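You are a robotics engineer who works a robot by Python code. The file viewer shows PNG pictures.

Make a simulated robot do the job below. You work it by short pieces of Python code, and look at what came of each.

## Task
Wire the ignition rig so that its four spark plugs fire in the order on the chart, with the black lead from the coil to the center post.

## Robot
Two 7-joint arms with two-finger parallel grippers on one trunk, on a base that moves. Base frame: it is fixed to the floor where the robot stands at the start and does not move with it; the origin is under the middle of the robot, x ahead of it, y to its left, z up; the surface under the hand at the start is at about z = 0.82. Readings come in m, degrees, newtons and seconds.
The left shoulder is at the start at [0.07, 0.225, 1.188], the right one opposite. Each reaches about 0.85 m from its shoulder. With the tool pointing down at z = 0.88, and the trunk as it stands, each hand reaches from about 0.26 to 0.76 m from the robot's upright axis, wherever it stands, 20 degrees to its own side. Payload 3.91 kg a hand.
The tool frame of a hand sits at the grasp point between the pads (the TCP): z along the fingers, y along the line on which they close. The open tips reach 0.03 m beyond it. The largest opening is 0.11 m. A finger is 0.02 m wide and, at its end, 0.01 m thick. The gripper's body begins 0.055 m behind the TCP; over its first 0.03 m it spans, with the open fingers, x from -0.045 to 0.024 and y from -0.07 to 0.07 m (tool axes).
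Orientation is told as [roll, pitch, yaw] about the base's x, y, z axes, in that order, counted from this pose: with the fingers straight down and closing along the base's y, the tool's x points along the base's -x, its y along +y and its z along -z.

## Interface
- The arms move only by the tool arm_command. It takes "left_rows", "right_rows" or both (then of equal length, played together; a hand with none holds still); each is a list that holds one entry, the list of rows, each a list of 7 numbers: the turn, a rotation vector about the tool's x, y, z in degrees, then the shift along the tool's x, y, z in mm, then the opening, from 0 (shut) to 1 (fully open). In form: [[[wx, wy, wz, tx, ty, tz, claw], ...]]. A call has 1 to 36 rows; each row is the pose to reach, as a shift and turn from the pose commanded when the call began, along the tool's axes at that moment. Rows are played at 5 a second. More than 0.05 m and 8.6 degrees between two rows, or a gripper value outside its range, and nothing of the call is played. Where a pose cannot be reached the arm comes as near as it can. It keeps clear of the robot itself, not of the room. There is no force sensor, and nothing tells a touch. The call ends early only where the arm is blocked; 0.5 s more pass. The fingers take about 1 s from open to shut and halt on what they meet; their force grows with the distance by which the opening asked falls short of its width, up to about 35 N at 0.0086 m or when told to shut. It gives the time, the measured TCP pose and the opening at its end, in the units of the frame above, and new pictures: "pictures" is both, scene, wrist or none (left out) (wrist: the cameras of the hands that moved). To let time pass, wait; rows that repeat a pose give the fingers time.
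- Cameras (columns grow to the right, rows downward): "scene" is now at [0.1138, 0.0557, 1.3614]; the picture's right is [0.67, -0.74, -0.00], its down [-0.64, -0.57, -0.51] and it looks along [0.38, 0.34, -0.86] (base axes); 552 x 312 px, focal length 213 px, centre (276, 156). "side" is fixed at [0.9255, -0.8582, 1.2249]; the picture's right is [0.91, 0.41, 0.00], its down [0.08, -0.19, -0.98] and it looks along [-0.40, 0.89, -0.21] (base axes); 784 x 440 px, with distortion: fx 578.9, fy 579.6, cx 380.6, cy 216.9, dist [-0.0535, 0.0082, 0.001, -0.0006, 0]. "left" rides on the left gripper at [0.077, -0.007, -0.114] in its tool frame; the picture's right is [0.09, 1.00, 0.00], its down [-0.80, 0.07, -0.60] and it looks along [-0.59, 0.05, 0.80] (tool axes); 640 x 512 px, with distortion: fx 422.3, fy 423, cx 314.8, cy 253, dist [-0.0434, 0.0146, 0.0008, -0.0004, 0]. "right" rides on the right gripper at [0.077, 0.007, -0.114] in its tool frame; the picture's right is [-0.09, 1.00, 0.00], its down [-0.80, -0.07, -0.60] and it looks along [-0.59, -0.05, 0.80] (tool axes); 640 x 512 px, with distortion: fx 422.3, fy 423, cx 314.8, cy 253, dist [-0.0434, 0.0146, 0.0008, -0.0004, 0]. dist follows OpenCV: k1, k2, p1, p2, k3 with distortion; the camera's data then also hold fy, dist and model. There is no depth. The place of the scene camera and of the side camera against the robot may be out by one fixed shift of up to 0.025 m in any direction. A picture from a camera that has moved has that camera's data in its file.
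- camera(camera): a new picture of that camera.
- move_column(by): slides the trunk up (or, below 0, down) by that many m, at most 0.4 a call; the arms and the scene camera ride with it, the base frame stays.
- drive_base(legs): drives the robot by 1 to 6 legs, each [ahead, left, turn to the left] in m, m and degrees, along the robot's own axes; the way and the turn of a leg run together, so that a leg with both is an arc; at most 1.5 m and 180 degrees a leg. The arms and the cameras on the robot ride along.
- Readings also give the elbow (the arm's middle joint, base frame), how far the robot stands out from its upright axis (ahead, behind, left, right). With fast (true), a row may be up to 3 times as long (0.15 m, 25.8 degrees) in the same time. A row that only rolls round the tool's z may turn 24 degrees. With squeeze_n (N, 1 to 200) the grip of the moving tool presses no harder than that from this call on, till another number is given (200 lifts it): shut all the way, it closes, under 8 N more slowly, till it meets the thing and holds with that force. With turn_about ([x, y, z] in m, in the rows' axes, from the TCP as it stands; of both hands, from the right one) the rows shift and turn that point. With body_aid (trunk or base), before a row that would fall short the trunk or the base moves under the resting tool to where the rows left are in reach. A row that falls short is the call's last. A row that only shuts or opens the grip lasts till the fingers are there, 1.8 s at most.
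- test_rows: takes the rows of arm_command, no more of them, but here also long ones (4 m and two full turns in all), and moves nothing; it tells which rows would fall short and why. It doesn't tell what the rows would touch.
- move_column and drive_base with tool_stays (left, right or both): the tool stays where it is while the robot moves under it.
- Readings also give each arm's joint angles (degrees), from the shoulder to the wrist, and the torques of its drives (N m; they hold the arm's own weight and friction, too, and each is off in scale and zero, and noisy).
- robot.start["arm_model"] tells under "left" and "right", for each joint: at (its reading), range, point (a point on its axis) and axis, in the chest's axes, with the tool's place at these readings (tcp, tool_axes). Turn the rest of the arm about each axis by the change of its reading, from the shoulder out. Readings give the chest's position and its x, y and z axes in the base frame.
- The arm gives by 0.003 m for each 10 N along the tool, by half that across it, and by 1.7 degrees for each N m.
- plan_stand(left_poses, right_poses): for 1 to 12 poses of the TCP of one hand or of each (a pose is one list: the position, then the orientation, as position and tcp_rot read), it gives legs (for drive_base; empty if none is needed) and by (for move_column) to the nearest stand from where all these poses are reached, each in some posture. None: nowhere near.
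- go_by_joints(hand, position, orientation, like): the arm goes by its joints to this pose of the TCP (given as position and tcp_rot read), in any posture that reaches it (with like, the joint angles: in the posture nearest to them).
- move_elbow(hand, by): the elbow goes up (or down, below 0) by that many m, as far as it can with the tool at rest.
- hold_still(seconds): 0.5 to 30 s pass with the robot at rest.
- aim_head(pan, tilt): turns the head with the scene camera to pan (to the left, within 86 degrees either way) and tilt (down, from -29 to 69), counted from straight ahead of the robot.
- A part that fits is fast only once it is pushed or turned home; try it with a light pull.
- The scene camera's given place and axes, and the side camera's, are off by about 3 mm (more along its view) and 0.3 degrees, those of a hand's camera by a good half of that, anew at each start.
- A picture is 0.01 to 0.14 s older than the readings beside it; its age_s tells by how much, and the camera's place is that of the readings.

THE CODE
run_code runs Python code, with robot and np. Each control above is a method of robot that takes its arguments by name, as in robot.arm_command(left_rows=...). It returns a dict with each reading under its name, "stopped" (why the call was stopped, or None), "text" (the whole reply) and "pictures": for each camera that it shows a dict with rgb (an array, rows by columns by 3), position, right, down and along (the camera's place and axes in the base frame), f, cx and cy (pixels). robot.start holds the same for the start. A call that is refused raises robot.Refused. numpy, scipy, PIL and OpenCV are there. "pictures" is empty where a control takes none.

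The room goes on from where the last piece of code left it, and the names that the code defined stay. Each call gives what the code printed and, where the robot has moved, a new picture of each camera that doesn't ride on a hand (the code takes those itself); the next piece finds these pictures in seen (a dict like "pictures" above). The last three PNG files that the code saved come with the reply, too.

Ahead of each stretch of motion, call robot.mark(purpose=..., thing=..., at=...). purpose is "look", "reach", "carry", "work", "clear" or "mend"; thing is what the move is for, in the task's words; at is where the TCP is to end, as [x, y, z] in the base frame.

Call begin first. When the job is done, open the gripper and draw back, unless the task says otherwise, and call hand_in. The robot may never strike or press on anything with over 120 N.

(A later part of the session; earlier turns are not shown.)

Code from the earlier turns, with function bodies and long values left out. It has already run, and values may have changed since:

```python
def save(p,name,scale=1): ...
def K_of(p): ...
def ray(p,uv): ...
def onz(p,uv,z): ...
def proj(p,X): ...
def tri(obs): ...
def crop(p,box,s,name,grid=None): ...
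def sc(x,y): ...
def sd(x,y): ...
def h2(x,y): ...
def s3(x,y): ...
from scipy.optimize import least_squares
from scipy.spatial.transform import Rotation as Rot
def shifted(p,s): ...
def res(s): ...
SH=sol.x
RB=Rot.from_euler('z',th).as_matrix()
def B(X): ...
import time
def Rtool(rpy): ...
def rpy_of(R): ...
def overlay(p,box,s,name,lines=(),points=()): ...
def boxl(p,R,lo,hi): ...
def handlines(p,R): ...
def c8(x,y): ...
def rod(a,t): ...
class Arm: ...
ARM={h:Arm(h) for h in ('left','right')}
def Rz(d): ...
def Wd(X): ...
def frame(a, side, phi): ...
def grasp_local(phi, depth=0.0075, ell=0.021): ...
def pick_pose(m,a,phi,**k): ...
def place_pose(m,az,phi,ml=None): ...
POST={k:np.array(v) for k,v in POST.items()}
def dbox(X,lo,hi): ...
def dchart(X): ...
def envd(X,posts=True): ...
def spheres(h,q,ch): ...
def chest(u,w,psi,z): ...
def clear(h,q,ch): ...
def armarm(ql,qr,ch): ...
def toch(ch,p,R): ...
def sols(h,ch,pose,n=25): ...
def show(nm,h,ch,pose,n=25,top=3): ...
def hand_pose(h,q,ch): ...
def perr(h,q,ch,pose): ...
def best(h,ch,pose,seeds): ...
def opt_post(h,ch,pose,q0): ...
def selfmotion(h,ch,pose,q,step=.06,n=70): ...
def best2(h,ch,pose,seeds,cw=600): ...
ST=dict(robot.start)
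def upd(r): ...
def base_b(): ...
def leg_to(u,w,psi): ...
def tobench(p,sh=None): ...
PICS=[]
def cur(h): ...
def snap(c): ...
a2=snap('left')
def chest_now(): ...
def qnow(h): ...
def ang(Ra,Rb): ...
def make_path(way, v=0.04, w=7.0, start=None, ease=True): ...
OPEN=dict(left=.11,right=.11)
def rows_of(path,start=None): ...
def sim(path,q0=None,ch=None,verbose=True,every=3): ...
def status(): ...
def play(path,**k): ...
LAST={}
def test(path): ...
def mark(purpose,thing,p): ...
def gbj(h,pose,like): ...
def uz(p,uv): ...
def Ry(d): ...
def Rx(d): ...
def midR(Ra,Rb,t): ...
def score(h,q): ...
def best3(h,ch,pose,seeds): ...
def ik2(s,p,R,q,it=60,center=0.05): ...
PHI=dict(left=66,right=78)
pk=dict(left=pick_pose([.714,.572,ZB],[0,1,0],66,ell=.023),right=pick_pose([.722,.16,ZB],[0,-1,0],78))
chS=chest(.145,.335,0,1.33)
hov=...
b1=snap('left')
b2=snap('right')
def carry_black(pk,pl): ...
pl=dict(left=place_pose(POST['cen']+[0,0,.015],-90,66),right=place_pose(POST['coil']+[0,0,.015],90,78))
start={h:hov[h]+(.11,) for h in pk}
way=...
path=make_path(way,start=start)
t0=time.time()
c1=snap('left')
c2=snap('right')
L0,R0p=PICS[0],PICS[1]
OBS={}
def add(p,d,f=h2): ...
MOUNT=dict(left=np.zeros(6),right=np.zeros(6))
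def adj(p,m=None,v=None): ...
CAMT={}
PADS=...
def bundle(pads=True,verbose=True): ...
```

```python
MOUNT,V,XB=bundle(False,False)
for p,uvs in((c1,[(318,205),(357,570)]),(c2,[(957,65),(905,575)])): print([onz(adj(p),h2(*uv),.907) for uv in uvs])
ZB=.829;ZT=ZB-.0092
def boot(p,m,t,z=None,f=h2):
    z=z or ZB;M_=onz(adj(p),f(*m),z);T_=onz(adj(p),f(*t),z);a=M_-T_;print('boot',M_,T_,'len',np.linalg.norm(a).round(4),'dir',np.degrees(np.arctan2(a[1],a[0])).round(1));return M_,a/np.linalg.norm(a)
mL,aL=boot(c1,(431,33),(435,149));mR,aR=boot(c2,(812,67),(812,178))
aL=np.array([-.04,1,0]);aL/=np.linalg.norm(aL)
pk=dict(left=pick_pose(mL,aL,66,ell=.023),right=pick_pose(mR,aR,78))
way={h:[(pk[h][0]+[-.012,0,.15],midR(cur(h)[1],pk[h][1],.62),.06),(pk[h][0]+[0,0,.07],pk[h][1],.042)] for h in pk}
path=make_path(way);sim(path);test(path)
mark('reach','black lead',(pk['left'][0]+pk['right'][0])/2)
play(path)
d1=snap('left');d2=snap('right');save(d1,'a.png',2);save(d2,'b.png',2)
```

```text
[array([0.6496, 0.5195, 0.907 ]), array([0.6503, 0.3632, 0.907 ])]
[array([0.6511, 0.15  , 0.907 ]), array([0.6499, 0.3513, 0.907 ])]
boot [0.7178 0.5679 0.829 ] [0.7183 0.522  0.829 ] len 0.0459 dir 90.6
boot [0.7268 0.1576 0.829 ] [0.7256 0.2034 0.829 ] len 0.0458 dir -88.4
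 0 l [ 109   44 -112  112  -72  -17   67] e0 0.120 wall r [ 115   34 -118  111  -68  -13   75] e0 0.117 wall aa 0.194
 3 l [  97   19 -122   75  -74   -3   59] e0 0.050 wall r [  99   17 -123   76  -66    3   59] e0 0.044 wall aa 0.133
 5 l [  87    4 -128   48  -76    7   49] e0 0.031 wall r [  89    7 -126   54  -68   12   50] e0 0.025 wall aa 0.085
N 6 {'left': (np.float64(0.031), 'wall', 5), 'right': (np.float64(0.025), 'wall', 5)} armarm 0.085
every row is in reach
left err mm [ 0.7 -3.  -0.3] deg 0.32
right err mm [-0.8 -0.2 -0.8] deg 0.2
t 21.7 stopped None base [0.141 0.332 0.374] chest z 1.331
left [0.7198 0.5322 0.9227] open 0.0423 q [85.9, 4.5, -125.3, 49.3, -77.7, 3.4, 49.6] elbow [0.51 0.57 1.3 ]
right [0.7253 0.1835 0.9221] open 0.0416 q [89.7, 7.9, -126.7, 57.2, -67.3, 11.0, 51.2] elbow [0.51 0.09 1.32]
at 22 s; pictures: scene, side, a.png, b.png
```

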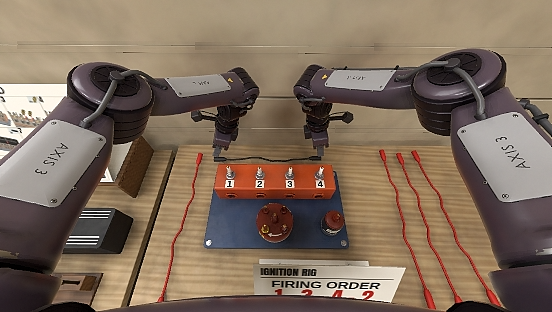

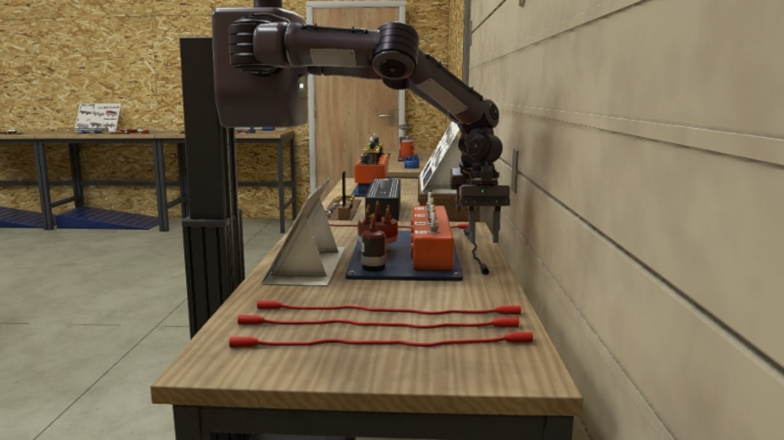

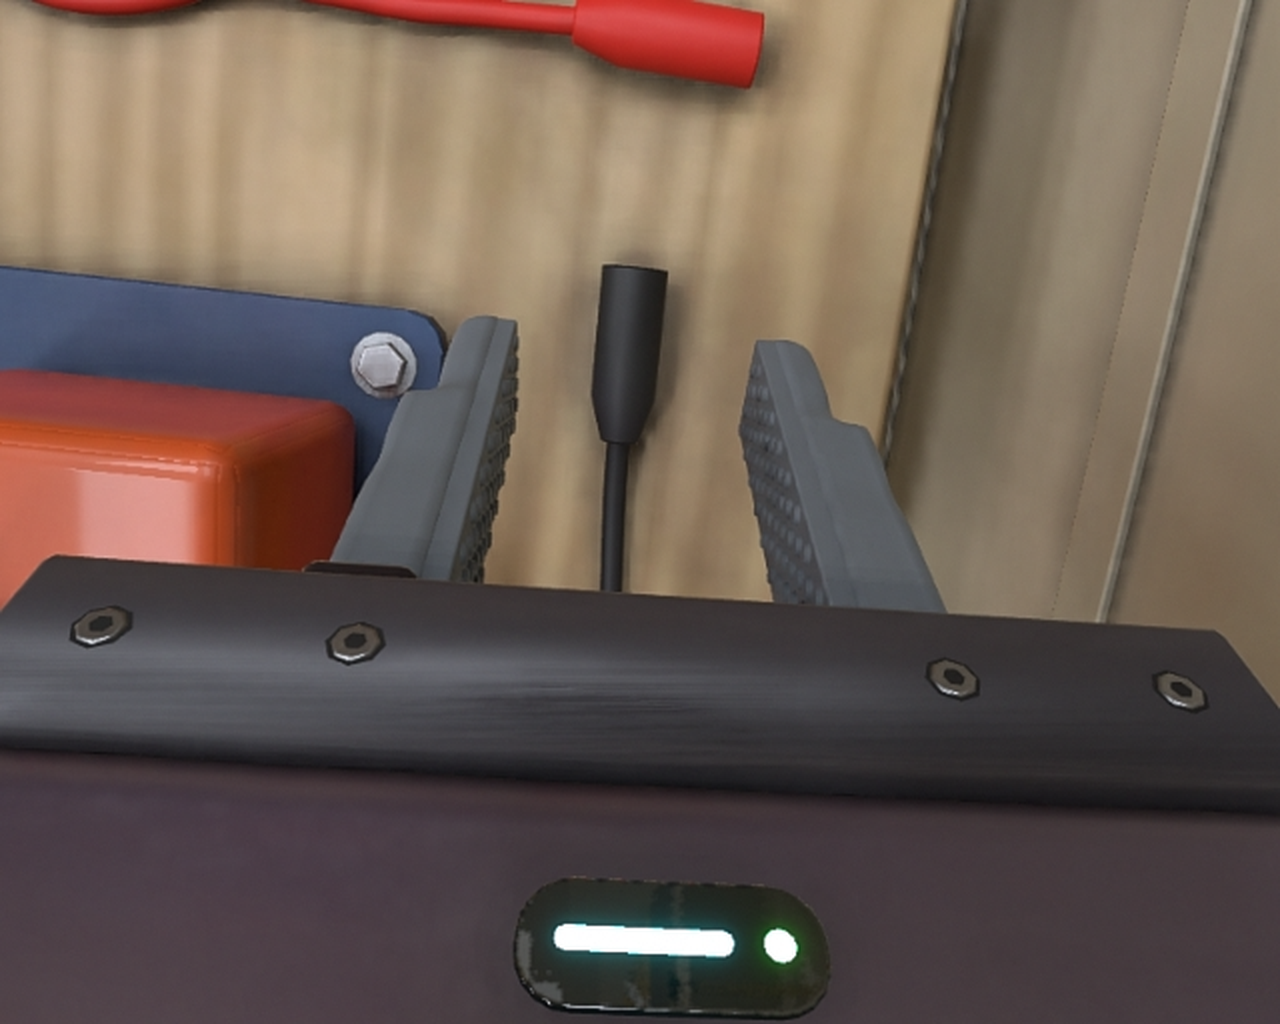

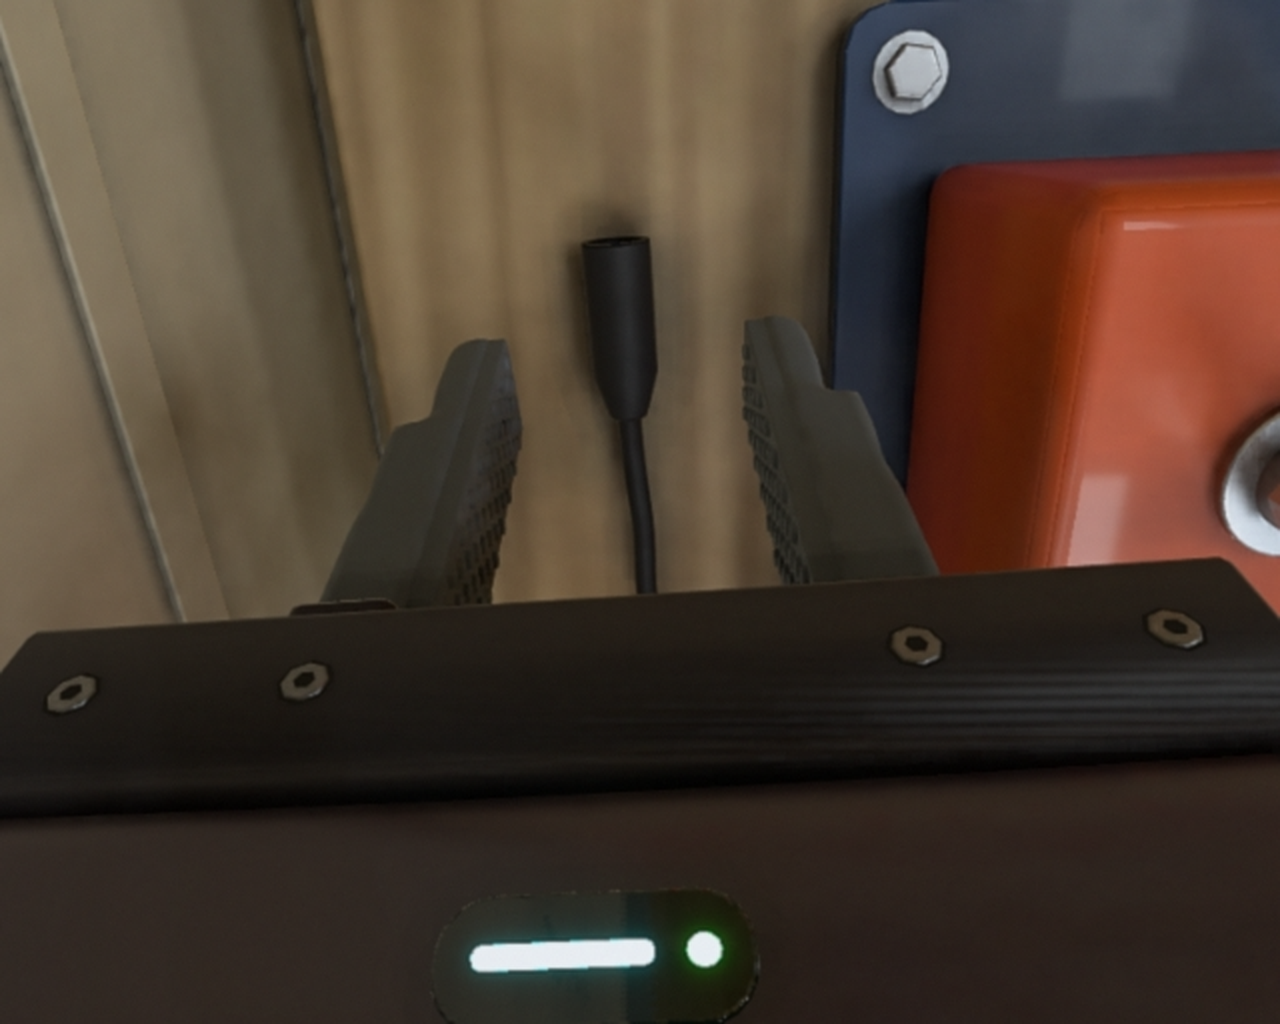

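```python
add(d1,dict(kLm=(635,269),kLt=(618,440),boltBL=(381,366),r4fm=(758,50),r4ft=(576,20)))
add(d2,dict(kRm=(616,242),kRt=(630,416),boltBR=(912,71)))
PADS2=dict(left=[(1,-1,.1099,(329,306)),(-1,-1,.1099,(340,398)),(1,1,.1099,(941,357)),(-1,1,.1099,(907,441)),(1,-1,.0423,(516,321)),(1,1,.0423,(757,341)),(-1,1,.0423,(740,428))],
          right=[(1,-1,.1099,(324,356)),(-1,-1,.1099,(352,440)),(1,1,.1099,(936,307)),(-1,1,.1099,(924,398)),(1,-1,.0416,(504,340)),(-1,-1,.0416,(522,428)),(1,1,.0416,(746,321))])
NOM={h:dict(CAMT[h],position=np.array([.077,s*.007,-.114])) for h,s in(('left',-1),('right',1))}
for h in PADS2:
    def f(x): return np.concatenate([proj(NOM[h],[x[0]+sx*x[3],x[1]+sy*(o/2+x[4]),x[2]])-h2(*uv) for sx,sy,o,uv in PADS2[h]])
    s=least_squares(f,[0,0,.03,.01,0]);print(h,s.x,np.abs(s.fun).max())
MOUNT,V,XB=bundle(False)
for p,a,b in((d1,(602,266),(668,272)),(d2,(582,244),(650,238))):
    print('dia',np.linalg.norm(onz(adj(p),h2(*a),ZB)-onz(adj(p),h2(*b),ZB)))
```

```text
left [0.003  0.0001 0.0275 0.0093 0.0007] 1.8305111958472935
right [0.0025 0.0002 0.0285 0.0093 0.0013] 0.5810409938007979
rms 0.32878423465084816 {'left': [-1.0, -0.7, -1.9, 0.09, -0.03, 0.16], 'right': [-0.0, 2.3, 0.8, -0.06, 0.08, -0.03]}
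p1 [0.6057 0.4765 0.9664] 2
p3 [0.6071 0.2873 0.9649] 4
p4 [0.606  0.1922 0.965 ] 3
coil [0.4657 0.1633 0.9587] 2
cen [0.4661 0.3345 0.9554] 2
BR [0.4922 0.3078 0.9424] 2
BL [0.4918 0.3607 0.9428] 2
FR [0.4393 0.3079 0.9425] 2
boltFR [0.4182 0.1227 0.8322] 2
kRm [0.7262 0.1576 0.8283] 4
kRt [0.7252 0.2036 0.8294] 3
kLm [0.7175 0.5684 0.8306] 3
kLt [0.7186 0.5225 0.8275] 3
boltBR [0.6551 0.1223 0.8326] 2
boltBL [0.6544 0.5363 0.8331] 2
dia 0.01741250353914676
dia 0.01731082014407973
at 22 s; pictures: none, as the robot has not moved
```

```python
def bundle(verbose=True):
    keys=[k for k,v in OBS.items() if len(v)>=2];ids=sorted({i for k in keys for i in OBS[k]})
    X0=np.array([tri([(PICS[i],uv) for i,uv in OBS[k].items()])[0] for k in keys]);n=len(ids)
    def unp(x): return dict(left=x[:6],right=x[6:12]),{i:x[16+6*j:22+6*j] for j,i in enumerate(ids)},x[16+6*n:].reshape(-1,3)
    def f(x):
        M,V,X=unp(x);g=x[12:16];out=[x[:12]/np.tile([.002]*3+[.0035]*3,2),g/[.0005,.001,.001,.001],x[16:16+6*n]/np.tile([.0009]*3+[.0017]*3,n)]
        for i in ids:
            q=adj(PICS[i],M[PICS[i]['cam']],V[i]);js=[j for j,k in enumerate(keys) if i in OBS[k]]
            out.append((np.atleast_2d(proj(q,X[js]))-np.array([OBS[keys[j]][i] for j in js])).ravel()/.8)
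        for h in PADS2: out.append((proj(adj(NOM[h],M[h]),[[g[0]+sx*(.01+g[2]),sy*(o/2+g[3]),.03+g[1]] for sx,sy,o,uv in PADS2[h]])-np.array([h2(*b[3]) for b in PADS2[h]])).ravel()/1.5)
        return np.concatenate(out)
    s=least_squares(f,np.r_[np.zeros(16+6*n),X0.ravel()],x_scale=.001);M,V,X=unp(s.x)
    if verbose:
        print('rms',np.sqrt(np.mean(s.fun**2)).round(2),s.x[12:16],{h:(M[h][:3]*1000).round(1).tolist()+np.degrees(M[h][3:]).round(2).tolist() for h in M})
        for k,x in zip(keys,X): print(k,x,len(OBS[k]))
    return M,V,dict(zip(keys,X))
MOUNT,V,XB=bundle()
ZB=.8282;ZT=ZB-.0088
mL,aL=boot(d1,(635,269),(618,440));mR,aR=boot(d2,(616,242),(630,416))
pk=dict(left=pick_pose(mL,aL,66,ell=.0225,depth=.0072),right=pick_pose(mR,aR,78,depth=.0072))
way={h:[(pk[h][0]+[0,0,.02],pk[h][1],.038),(pk[h][0],pk[h][1],.038)] for h in pk}
path=make_path(way,v=[.035,.012]);sim(path);test(path)
```

```text
rms 0.43 [ 0.0003 -0.0005 -0.0005  0.0014] {'left': [-1.3, 0.0, -0.2, 0.02, -0.08, 0.07], 'right': [-2.1, -0.3, 0.6, -0.04, 0.08, -0.12]}
p1 [0.6066 0.477  0.9672] 2
p3 [0.6084 0.2887 0.966 ] 4
p4 [0.6075 0.1939 0.966 ] 3
coil [0.4676 0.165  0.9596] 2
cen [0.4677 0.3353 0.9561] 2
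BR [0.4938 0.3088 0.9433] 2
BL [0.4934 0.3614 0.9436] 2
FR [0.4411 0.3088 0.9433] 2
boltFR [0.4207 0.1243 0.8322] 2
kRm [0.7283 0.1595 0.8288] 4
kRt [0.7272 0.2054 0.8297] 3
kLm [0.7183 0.5685 0.8326] 3
kLt [0.7194 0.5231 0.8293] 3
boltBR [0.6575 0.1241 0.8331] 2
boltBL [0.6559 0.5365 0.8339] 2
boot [0.7188 0.5687 0.8282] [0.7195 0.5235 0.8282] len 0.0453 dir 90.9
boot [0.7288 0.1596 0.8282] [0.7278 0.206  0.8282] len 0.0464 dir -88.8
 0 l [  81    3 -127   43  -75    3   47] e0 0.031 wall r [  84    4 -127   48  -66   11   49] e0 0.024 wall aa 0.087
 3 l [  74   -1 -126   31  -72    2   41] e0 0.008 block r [  77    1 -125   37  -65   10   44] e0 0.018 block aa 0.089
N 4 {'left': (np.float64(0.008), 'block', 3), 'right': (np.float64(0.018), 'block', 3)} armarm 0.087
every row is in reach
at 22 s; pictures: scene, side
```

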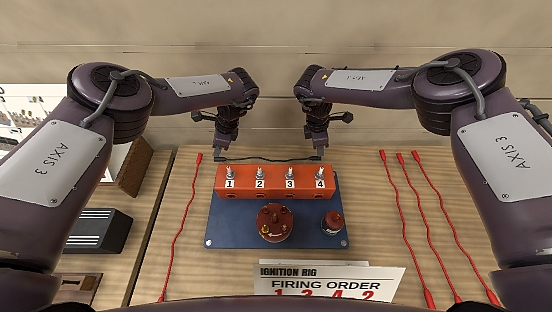

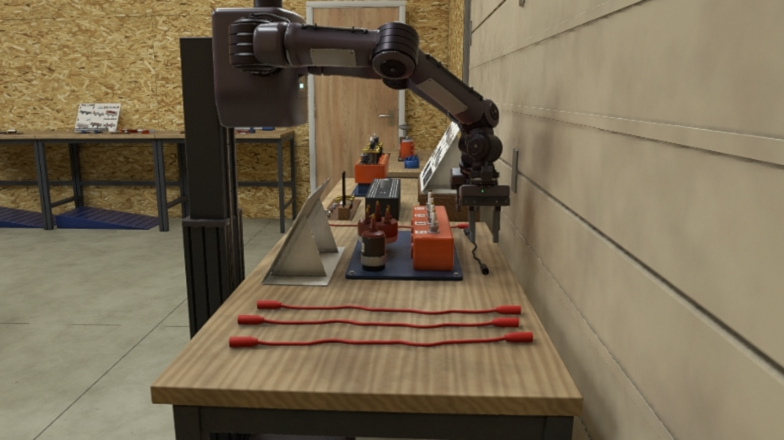

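```python
ZB=.829;ZT=.82
mL,aL=boot(d1,(635,269),(618,440));mR,aR=boot(d2,(616,242),(630,416))
pk=dict(left=pick_pose(mL,aL,66,ell=.0225,depth=.0074),right=pick_pose(mR,aR,78,depth=.0074))
way={h:[(pk[h][0]+[0,0,.02],pk[h][1],.038),(pk[h][0],pk[h][1],.038)] for h in pk}
path=make_path(way,v=[.03,.01])
def tq(): print({h:ST[h+'_joint torques'] for h in ARM})
tq();play(path);tq()
e1=snap('left');e2=snap('right')
def mark_pts(p,pts_,name,box=(160,60,480,320),s=4,lines=()):
    overlay(adj(p),box,s,name,lines,pts_)
for p,h,nm in((e1,'left','a.png'),(e2,'right','b.png')):
    ml,a=grasp_local(PHI[h],.0074,.0225 if h=='left' else .021);pp,RR=p['tcp'];mark_pts(p,[pp+RR@ml,pp+RR@(ml-.046*a)],nm)
```

```text
boot [0.7187 0.5687 0.829 ] [0.7194 0.5236 0.829 ] len 0.0451 dir 90.9
boot [0.7287 0.1595 0.829 ] [0.7278 0.2057 0.829 ] len 0.0463 dir -88.8
{'left': [19.87, -0.6, 3.57, -3.18, -0.64, -0.3, -0.15], 'right': [17.68, 0.58, 4.3, -3.46, -0.31, -0.11, -0.03]}
left err mm [-0.9  2.2  0.2] deg 0.5
right err mm [ 0.7 -0.4  1.1] deg 0.2
t 23.8 stopped None base [0.141 0.332 0.374] chest z 1.33
left [0.7183 0.5386 0.8533] open 0.0384 q [76.1, -0.6, -129.0, 35.3, -71.9, 4.3, 44.6] elbow [0.5  0.54 1.25]
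right [0.7289 0.1851 0.8541] open 0.0376 q [78.2, 2.3, -125.0, 40.5, -65.3, 8.9, 44.5] elbow [0.51 0.12 1.25]
{'left': [19.59, -0.87, 2.2, -3.17, -0.7, -0.35, -0.16], 'right': [18.19, 0.38, 3.53, -3.37, -0.41, -0.12, -0.01]}
at 24 s; pictures: scene, side, a.png, b.png
```

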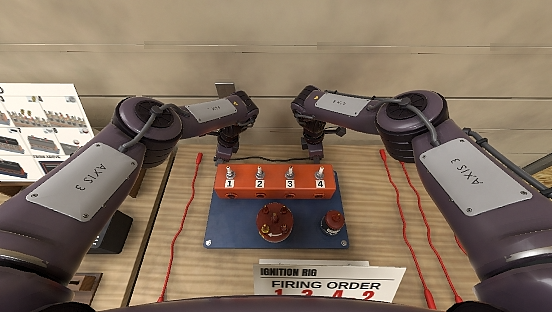

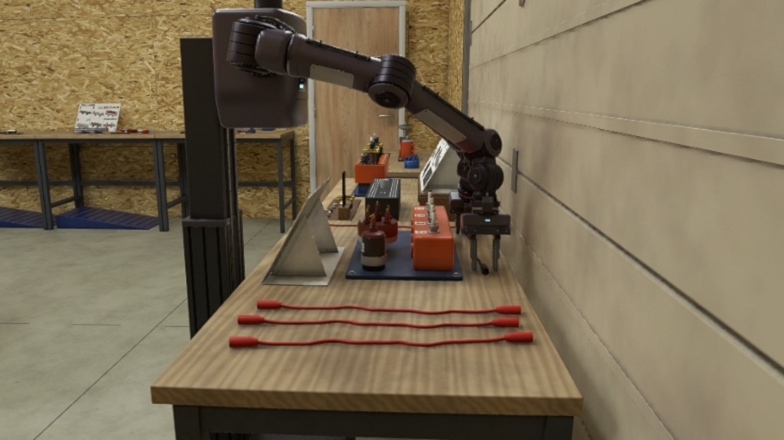

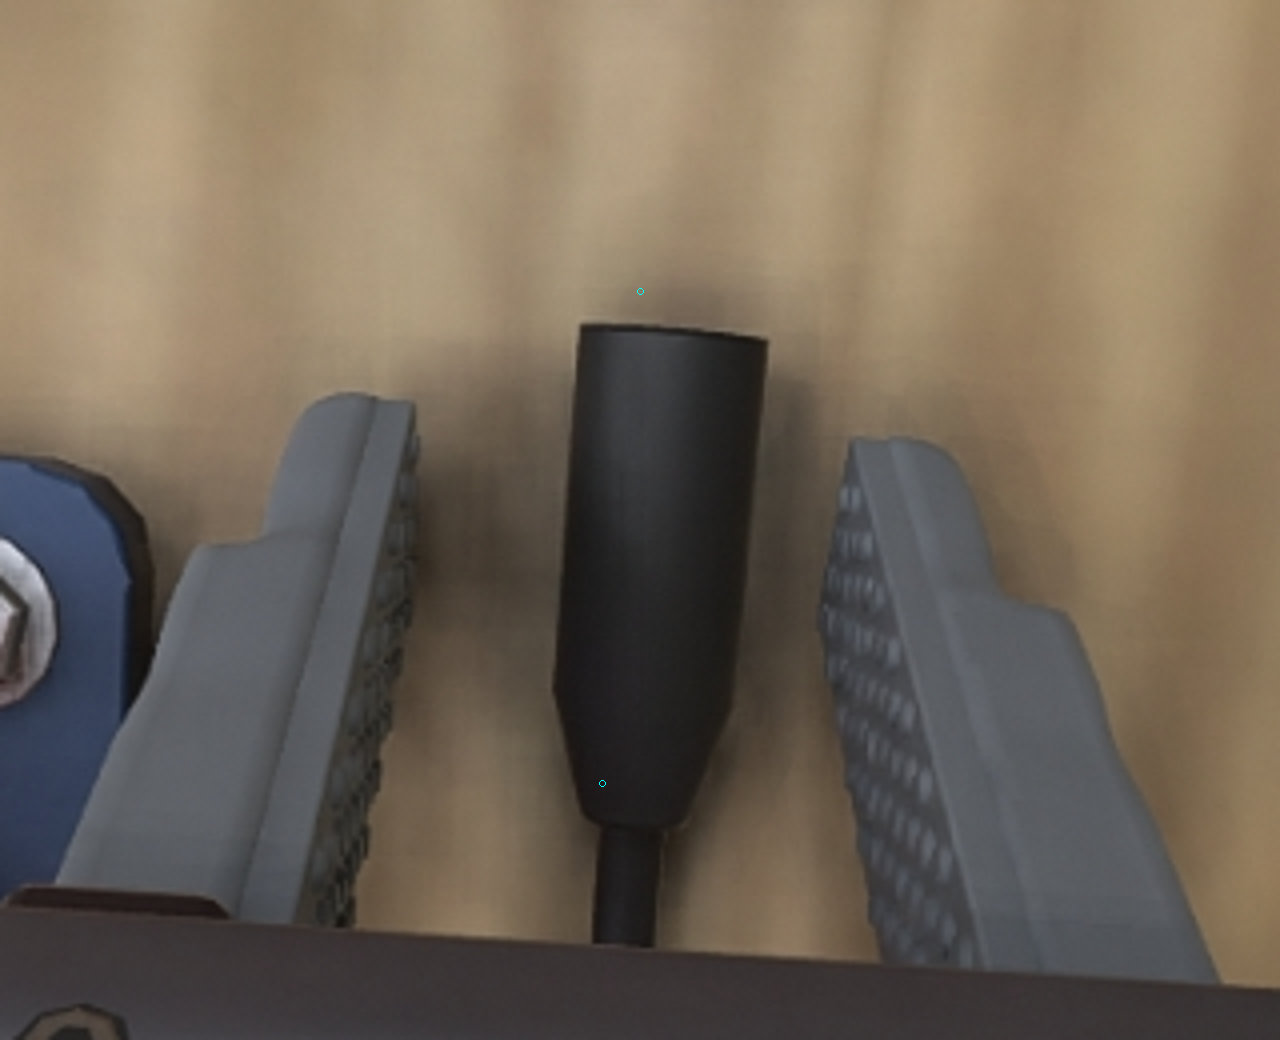

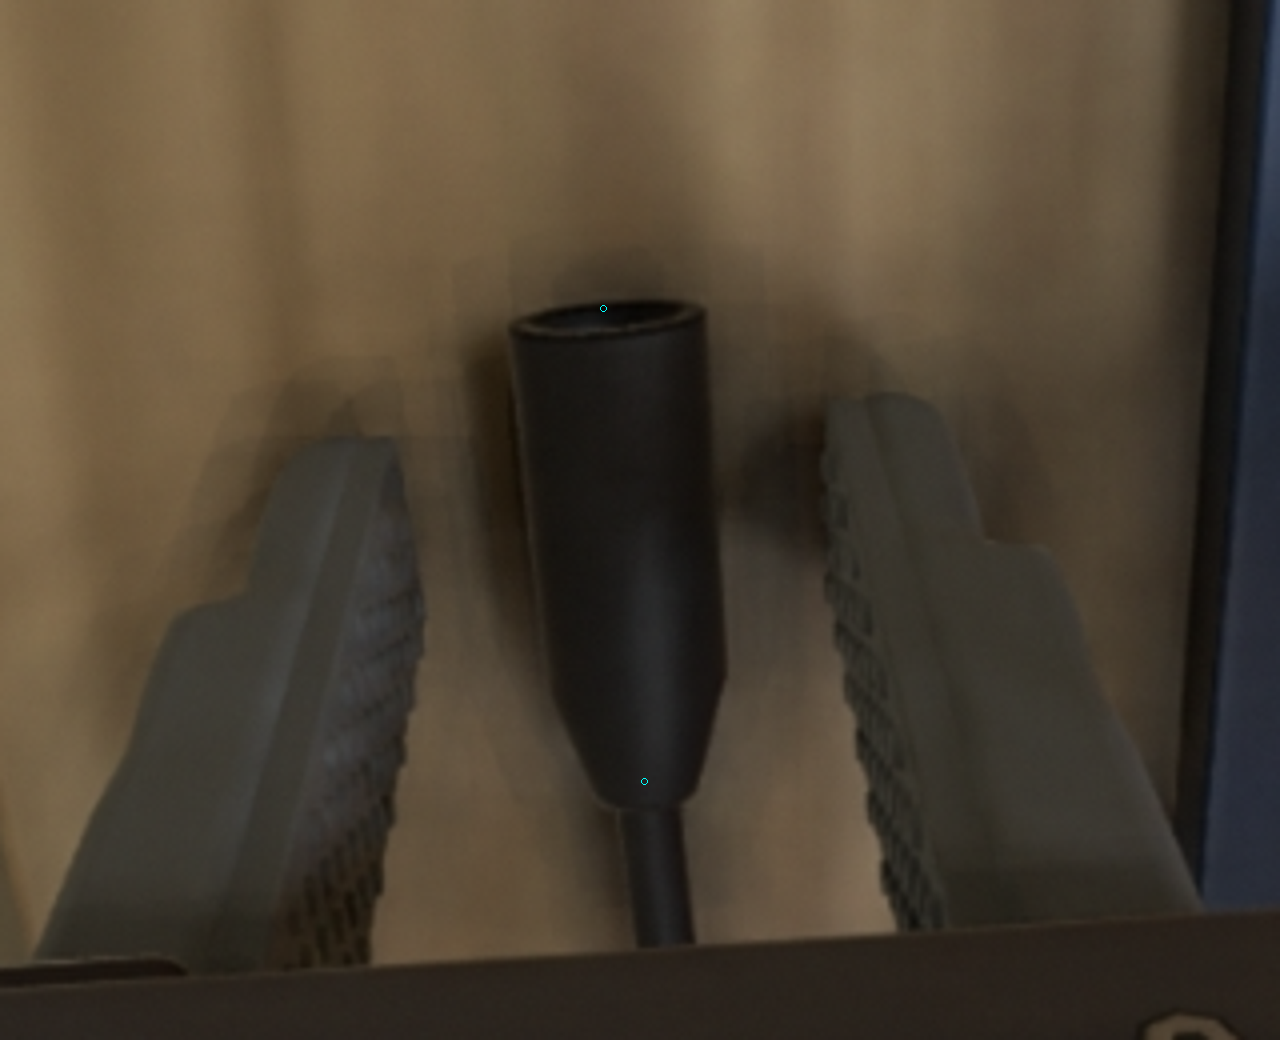

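```python
pL,RL=cur('left');pR,RR_=cur('right')
path={'left':[(pL+[.002,-.0045,-.0003],RL,.03),(pL+[.002,-.0045,-.0003],RL,0)],'right':[(pR+[0,0,-.0005],RR_,.03),(pR+[0,0,-.0005],RR_,0)]}
play(path);tq()
f1=snap('left');f2=snap('right')
crop(f1,(160,60,480,320),4,'a.png',20);crop(f2,(160,60,480,320),4,'b.png',20)
```

```text
left err mm [-0.5 -1.2  1.8] deg 0.15
right err mm [-0.3  0.1  0.3] deg 0.14
t 24.7 stopped None base [0.141 0.332 0.374] chest z 1.33
left [0.7198 0.533  0.8548] open 0.0155 q [75.5, -2.1, -129.4, 32.8, -72.2, 5.3, 43.8] elbow [0.5  0.54 1.24]
right [0.7286 0.1852 0.8539] open 0.0157 q [78.1, 2.3, -125.0, 40.5, -65.3, 8.9, 44.5] elbow [0.51 0.12 1.25]
{'left': [20.31, 0.11, 2.2, -3.23, -0.7, -0.43, -0.13], 'right': [17.85, 0.48, 3.24, -3.32, -0.36, -0.17, -0.01]}
at 25 s; pictures: scene, side, a.png, b.png
```

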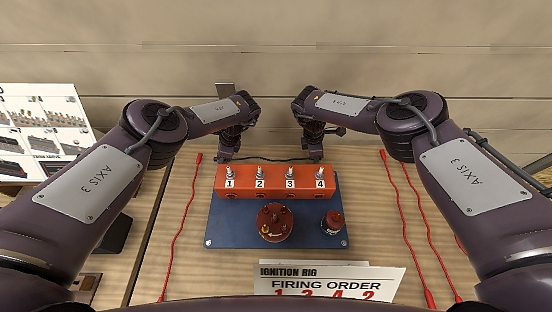

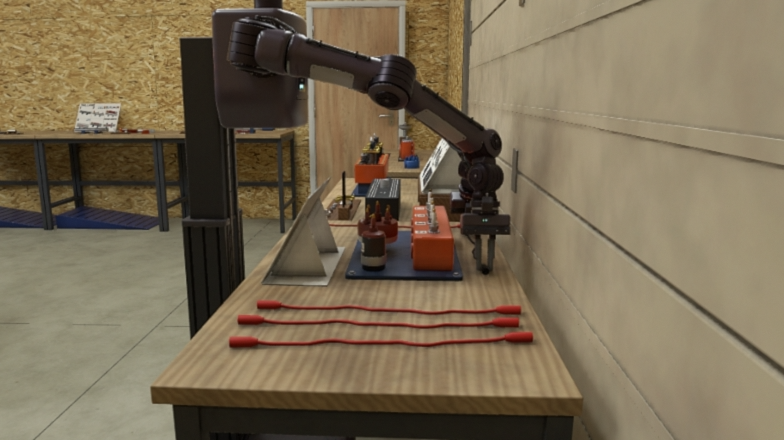

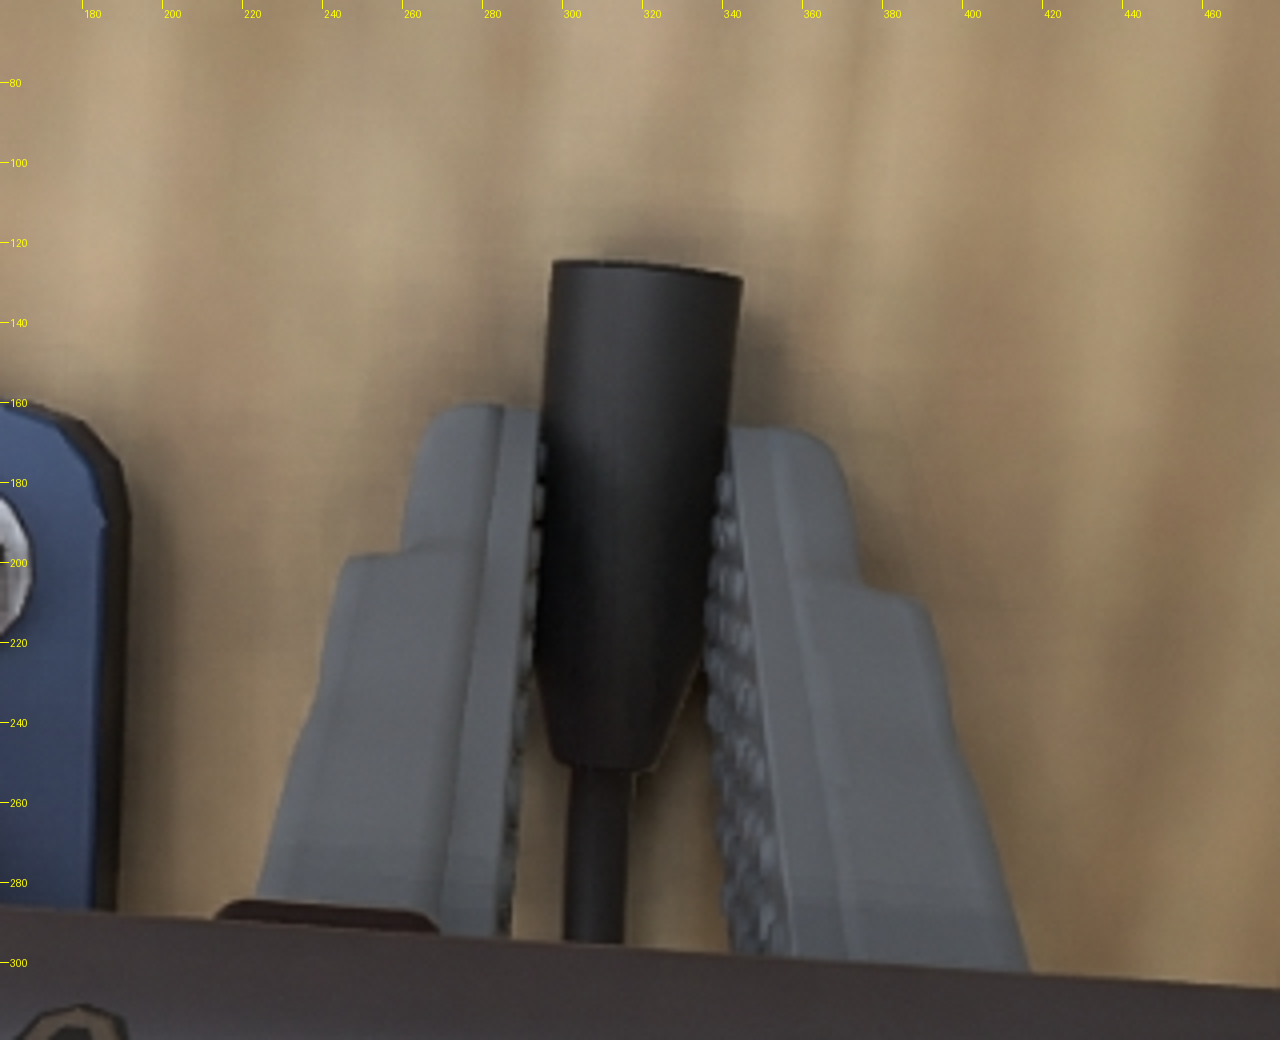

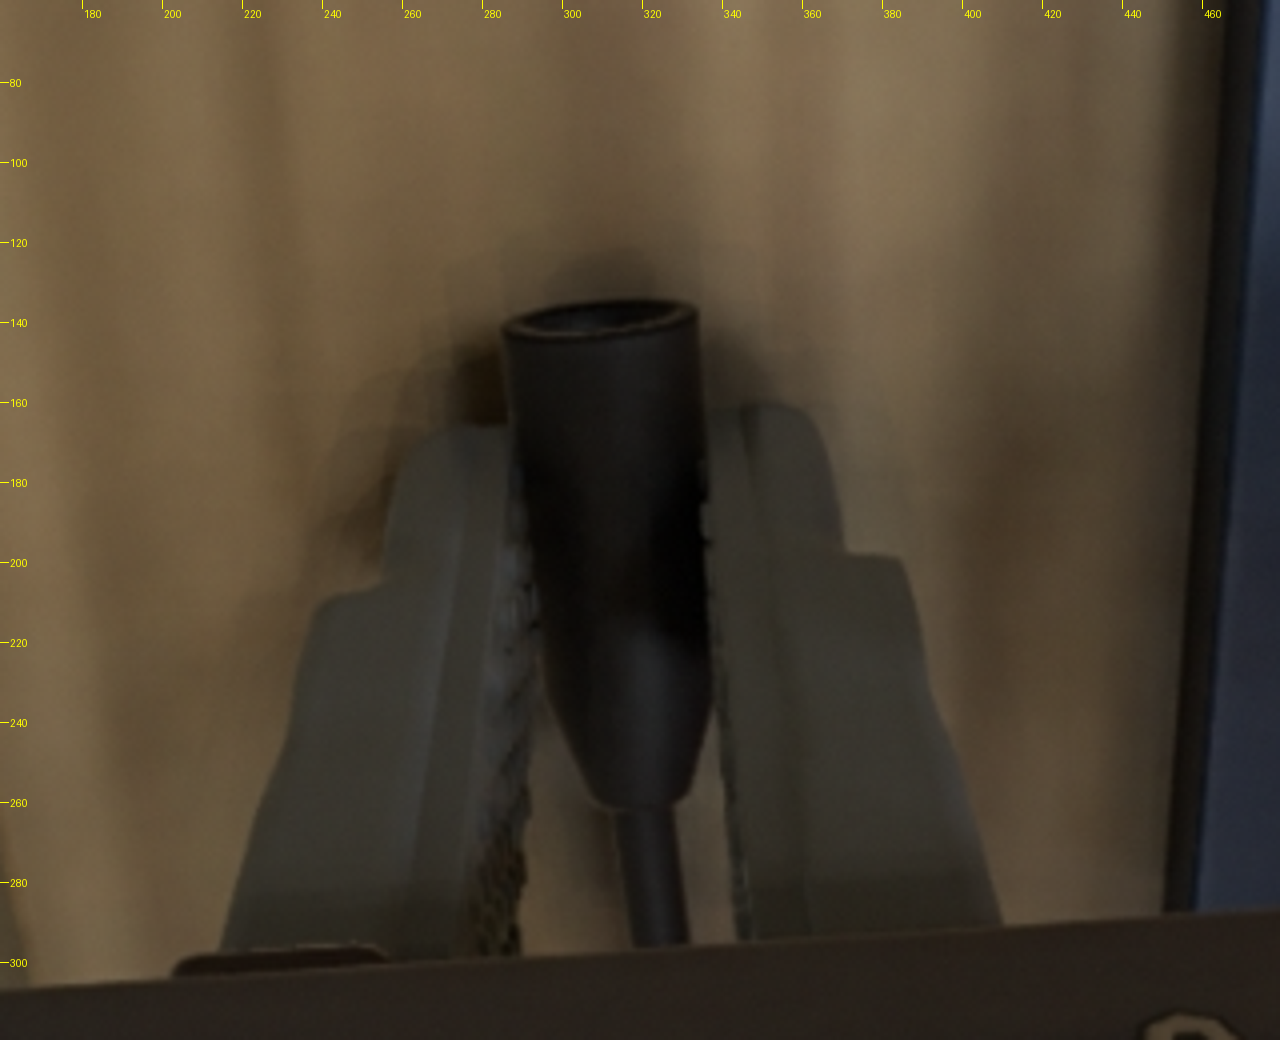

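```python
def camtcp(p):
    h=p['cam'];A=np.stack([p['right'],p['down'],p['along']],1);Bm=np.stack([NOM[h]['right'],NOM[h]['down'],NOM[h]['along']],1)
    R=Rot.from_matrix(A@Bm.T).as_matrix();return p['position']-R@NOM[h]['position'],R
for p in(c1,d1,e1,f1,c2,d2,e2,f2):
    a,R=camtcp(p);q=None
    print(p['cam'],p['tcp'][0],a,((a-p['tcp'][0])*1000).round(1),round(ang(R,p['tcp'][1]),2))
print(pk['left'][0],pk['right'][0])
def c4(x,y): return (160+x/4-.5,60+y/4-.5)
BOOT=dict(r=.0088,Lc=.034,L=.046)
def bootpts(cam,m,a,r,Lc,L):
    out=[]
    for s in(0,Lc):
        c=m-a*s;v=c-cam['position'];n=np.cross(a,v);n/=np.linalg.norm(n)
        if n@cam['right']<0:n=-n
        out+=[c-r*n,c+r*n]
    return np.array(out+[m-a*L])
def inhand_cam(h): return adj(NOM[h],MOUNT[h])
def fit_boot(h,uvs,phi0,m0,free_size=False,f=c4):
    cam=inhand_cam(h);uvs=np.array([f(*u) for u in uvs])
    def unp(x):
        a=np.array([np.sin(x[3]),x[4],np.cos(x[3])]);return x[:3],a/np.linalg.norm(a)
    def g(x):
        m,a=unp(x);e=(proj(cam,bootpts(cam,m,a,**BOOT))-uvs)
        return np.r_[(e*np.array([[1,1],[1,1],[1,.3],[1,.3],[1,.7]])).ravel()/.4,(x[3]-np.radians(phi0))/np.radians(3),x[4]/.02]
    s=least_squares(g,np.r_[m0,np.radians(phi0),0],x_scale=[.001]*3+[.02]*2);m,a=unp(s.x)
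    print(h,'mouth',m,'phi',np.degrees(s.x[3]).round(1),'side',np.degrees(s.x[4]).round(1),'res',np.abs(s.fun).max().round(1));return m,a
kp=dict(left=[(553,261),(743,279),(532,648),(706,660),(603,767)],right=[(502,331),(698,308),(544,680),(715,680),(641,807)])
IH={}
for h,p in(('left',f1),('right',f2)):
    IH[h]=fit_boot(h,kp[h],PHI[h],grasp_local(PHI[h])[0]);pp,RR=p['tcp'];print('   world',pp+RR@IH[h][0],RR@IH[h][1])
    q=[onz(adj(p),c4(*u),ZB) for u in kp[h]];print('   dia',np.linalg.norm(q[0]-q[1]),np.linalg.norm(q[2]-q[3]),'Lc',np.linalg.norm(q[0]+q[1]-q[2]-q[3])/2,'L',np.linalg.norm((q[0]+q[1])/2-q[4]))
```

```text
left [0.6548 0.5291 1.1148] [0.6543 0.5281 1.1133] [-0.5 -1.  -1.5] 0.07
left [0.7198 0.5322 0.9227] [0.7188 0.5327 0.9212] [-1.   0.5 -1.5] 0.2
left [0.7183 0.5386 0.8533] [0.7187 0.5383 0.8531] [ 0.4 -0.3 -0.2] 0.22
left [0.7198 0.533  0.8548] [0.7206 0.5342 0.854 ] [ 0.8  1.3 -0.8] 0.04
right [0.6561 0.1883 1.1148] [0.656  0.1876 1.1158] [-0.1 -0.7  1. ] 0.19
right [0.7253 0.1835 0.9221] [0.7248 0.1828 0.9238] [-0.5 -0.7  1.7] 0.17
right [0.7289 0.1851 0.8541] [0.7294 0.185  0.8555] [ 0.5 -0.1  1.4] 0.15
right [0.7286 0.1852 0.8539] [0.7291 0.1851 0.8553] [ 0.5 -0.1  1.4] 0.1
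[0.7192 0.5365 0.8531] [0.7282 0.1856 0.853 ]
left mouth [0.0217 0.0001 0.0358] phi 65.9 side 0.4 res 4.8
   world [0.719  0.5673 0.831 ] [-0.0151  0.9999 -0.002 ]
   dia 0.017485878788077964 0.016709802508401858 Lc 0.035549485917366 L 0.04668985501899969
right mouth [ 0.0182 -0.0001  0.0327] phi 72.0 side -0.1 res 4.2
   world [0.729  0.1607 0.8256] [ 0.0206 -0.9941 -0.1069]
   dia 0.017547911040821623 0.016585641196692202 Lc 0.03442211918433029 L 0.04811157824428854
at 25 s; pictures: none, as the robot has not moved
```

```python
def meas(h): return B(ST[h+'_position']),RB.T@Rtool(ST[h+'_tcp_rot'])
EST={}
def cur(h): return EST[h] if h in EST else meas(h)
def blend(a,b,t): return a[0]*(1-t)+b[0]*t,midR(a[1],b[1],t)
def play(path,load=False,**k):
    r=upd(robot.arm_command(**rows_of(path),**k))
    for h,x in path.items():
        OPEN[h]=x[-1][2];m=meas(h);e=m[0]-x[-1][0];print(h,'err mm',(e*1000).round(1),'deg',round(ang(m[1],x[-1][1]),2))
        if r['stopped']: EST.pop(h,None)
        else: EST[h]=(x[-1][0],x[-1][1]) if load else blend(x[-1][:2],m,.35)
    status();tq();LAST.update(r=r);return r
def snap(c):
    p=robot.camera(camera=c)['pictures'][c];q=tobench(p,SH if c in('scene','side') else None);q['cam']=c
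    if c in('left','right'):
        t=blend(camtcp(q),meas(c),.5)
        if c in EST and np.linalg.norm(EST[c][0]-t[0])<.0025: t=blend(t,EST[c],.4)
        q['tcp']=t;q['position']=t[0]+t[1]@NOM[c]['position']
        for k in('right','down','along'): q[k]=t[1]@NOM[c][k]
    q['id']=len(PICS);PICS.append(q);return q
EST['left']=(np.array([.7205,.533,.8535]),cur('left')[1]);EST['right']=(np.array([.7287,.1853,.8538]),cur('right')[1])
def inhand_from_table(h,uv):
    pp,RR=cur(h);cam=inhand_cam(h);o,v=ray(cam,uv);o=pp+RR@o;v=RR@v;m=o+v*(ZB-o[2])/v[2];ml=RR.T@(m-pp)
    a=np.cross(RR[:,1],[0,0,1]);a=RR.T@a;a[1]=0;a/=np.linalg.norm(a);a*=np.sign(a[0]);print(h,'mouth in hand',ml,'phi',np.degrees(np.arctan2(a[0],a[2])).round(1));return ml,a
IH['left']=inhand_from_table('left',c4(648,270));IH['right']=inhand_from_table('right',c4(600,320))
for k in POST:
    if k in XB: POST[k]=XB[k].copy()
POST['p2']=(XB['p1']+XB['p3'])/2;POST['FL']=XB['FR']+XB['BL']-XB['BR']
def phi_of(h): a=IH[h][1];return np.degrees(np.arctan2(a[0],a[2]))
def at_post(h,m,az): return place_pose(m,az,phi_of(h),IH[h][0])
def by_grip(h,g,R): return np.array(g)-R@(IH[h][0]-.022*IH[h][1]),R
AZ=dict(left=-90,right=90)
pl=dict(left=at_post('left',POST['cen']+[0,0,.04],-90),right=at_post('right',POST['coil']+[0,0,.04],90))
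RM=lambda h,t: midR(cur(h)[1],pl[h][1],t)
way=dict(left=[by_grip('left',[.721,.533,.868],RM('left',.08)),by_grip('left',[.72,.47,.975],RM('left',.52)),by_grip('left',[.68,.40,1.075],RM('left',.86)),by_grip('left',[.55,.355,1.09],RM('left',1)),pl['left']],
 right=[by_grip('right',[.728,.183,.868],RM('right',.08)),by_grip('right',[.72,.182,.975],RM('right',.52)),by_grip('right',[.68,.175,1.075],RM('right',.86)),by_grip('right',[.55,.168,1.09],RM('right',1)),pl['right']])
way={h:[x+(0,) for x in way[h]] for h in way}
path=make_path(way,v=[.025,.035,.035,.035,.03],w=7);sim(path);test(path)
```

```text
left mouth in hand [0.0216 0.0001 0.0364] phi 66.0
right mouth in hand [0.0195 0.0001 0.0294] phi 78.1
 0 l [  78    1 -126   37  -72    4   44] e0 0.019 block r [  80    5 -122   44  -66    9   44] e0 0.022 wall aa 0.103
 3 l [  87   19 -115   61  -69    8   45] e0 0.029 wall r [  85   25 -111   63  -61   13   41] e0 0.024 wall aa 0.247
 6 l [  89   32 -106   71  -62   19   42] e0 0.030 wall r [  84   39 -103   70  -56   27   36] e0 0.029 wall aa 0.293
 9 l [ 87  43 -96  81 -55  29  45] e0 0.045 wall r [ 81  52 -94  77 -51  43  35] e0 0.046 wall aa 0.326
12 l [ 77  53 -86  97 -42  32  52] e0 0.097 wall r [ 69  65 -83  89 -41  53  39] e0 0.097 wall aa 0.335
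15 l [ 64  66 -83 120 -29  25  56] e0 0.108 p1 r [ 52  83 -79 110 -21  56  45] e0 0.153 coil aa 0.324
18 l [ 54  67 -87 126 -22  16  47] e0 0.095 chest r [ 43  88 -84 114 -15  54  36] e0 0.082 chart aa 0.310
19 l [ 51  67 -88 126 -21  15  45] e0 0.085 chart r [ 41  87 -85 114 -15  54  34] e0 0.070 chart aa 0.308
N 20 {'left': (np.float64(0.019), 'block', 0), 'right': (np.float64(0.022), 'wall', 0)} armarm 0.103
every row is in reach
at 25 s; pictures: scene, side
```

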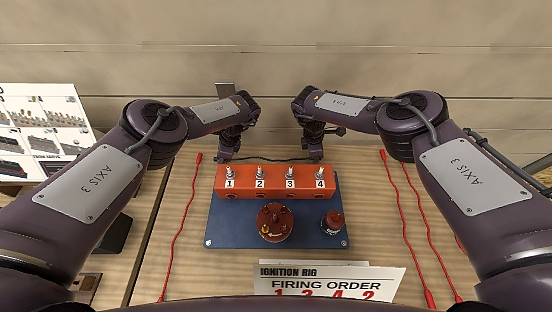

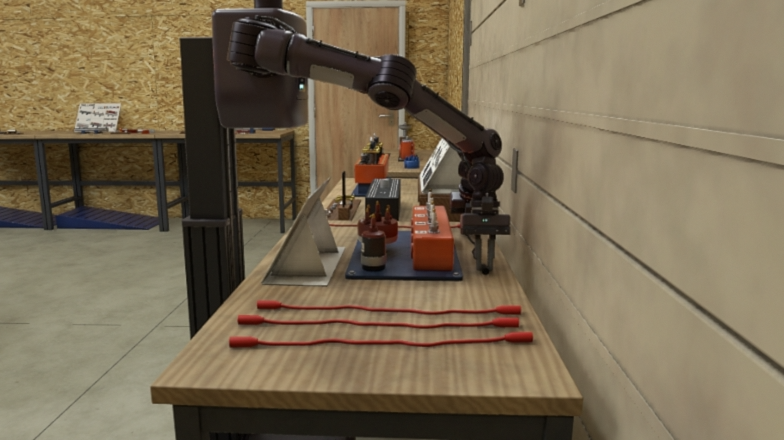

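```python
mark('carry','black lead',pl['left'][0])
play(path)
g1=snap('left');g2=snap('right')
def view(p,name,posts,box=(120,0,520,300),s=3):
    h=p['cam'];pp,RR=p['tcp'];ml,a=IH[h]
    mark_pts(p,[pp+RR@ml,pp+RR@(ml-.047*a)]+[POST[k] for k in posts],name,box,s)
view(g1,'a.png',['cen','FL','BL','FR','BR','coil']);view(g2,'b.png',['coil','cen','FL','BL','FR','BR'])
sc_=snap('scene');crop(sc_,(170,100,400,290),5,'c.png')
```

```text
left err mm [ 1.4 -0.5 -2.1] deg 0.26
right err mm [2.4 2.2 1.2] deg 0.25
t 29.8 stopped None base [0.141 0.332 0.374] chest z 1.331
left [0.4681 0.3597 1.03  ] open 0.0155 q [55.8, 66.2, -93.2, 125.3, -18.7, 15.6, 45.2] elbow [0.33 0.83 1.25]
right [0.4686 0.141  1.0252] open 0.0157 q [46.3, 86.7, -89.8, 113.5, -14.1, 53.7, 34.1] elbow [ 0.24 -0.19  1.31]
{'left': [9.46, 3.33, 6.28, 4.64, 1.2, 0.56, -0.09], 'right': [6.06, 8.72, 6.18, 2.77, 1.0, 0.81, 0.02]}
at 30 s; pictures: scene, side, a.png, b.png, c.png
```

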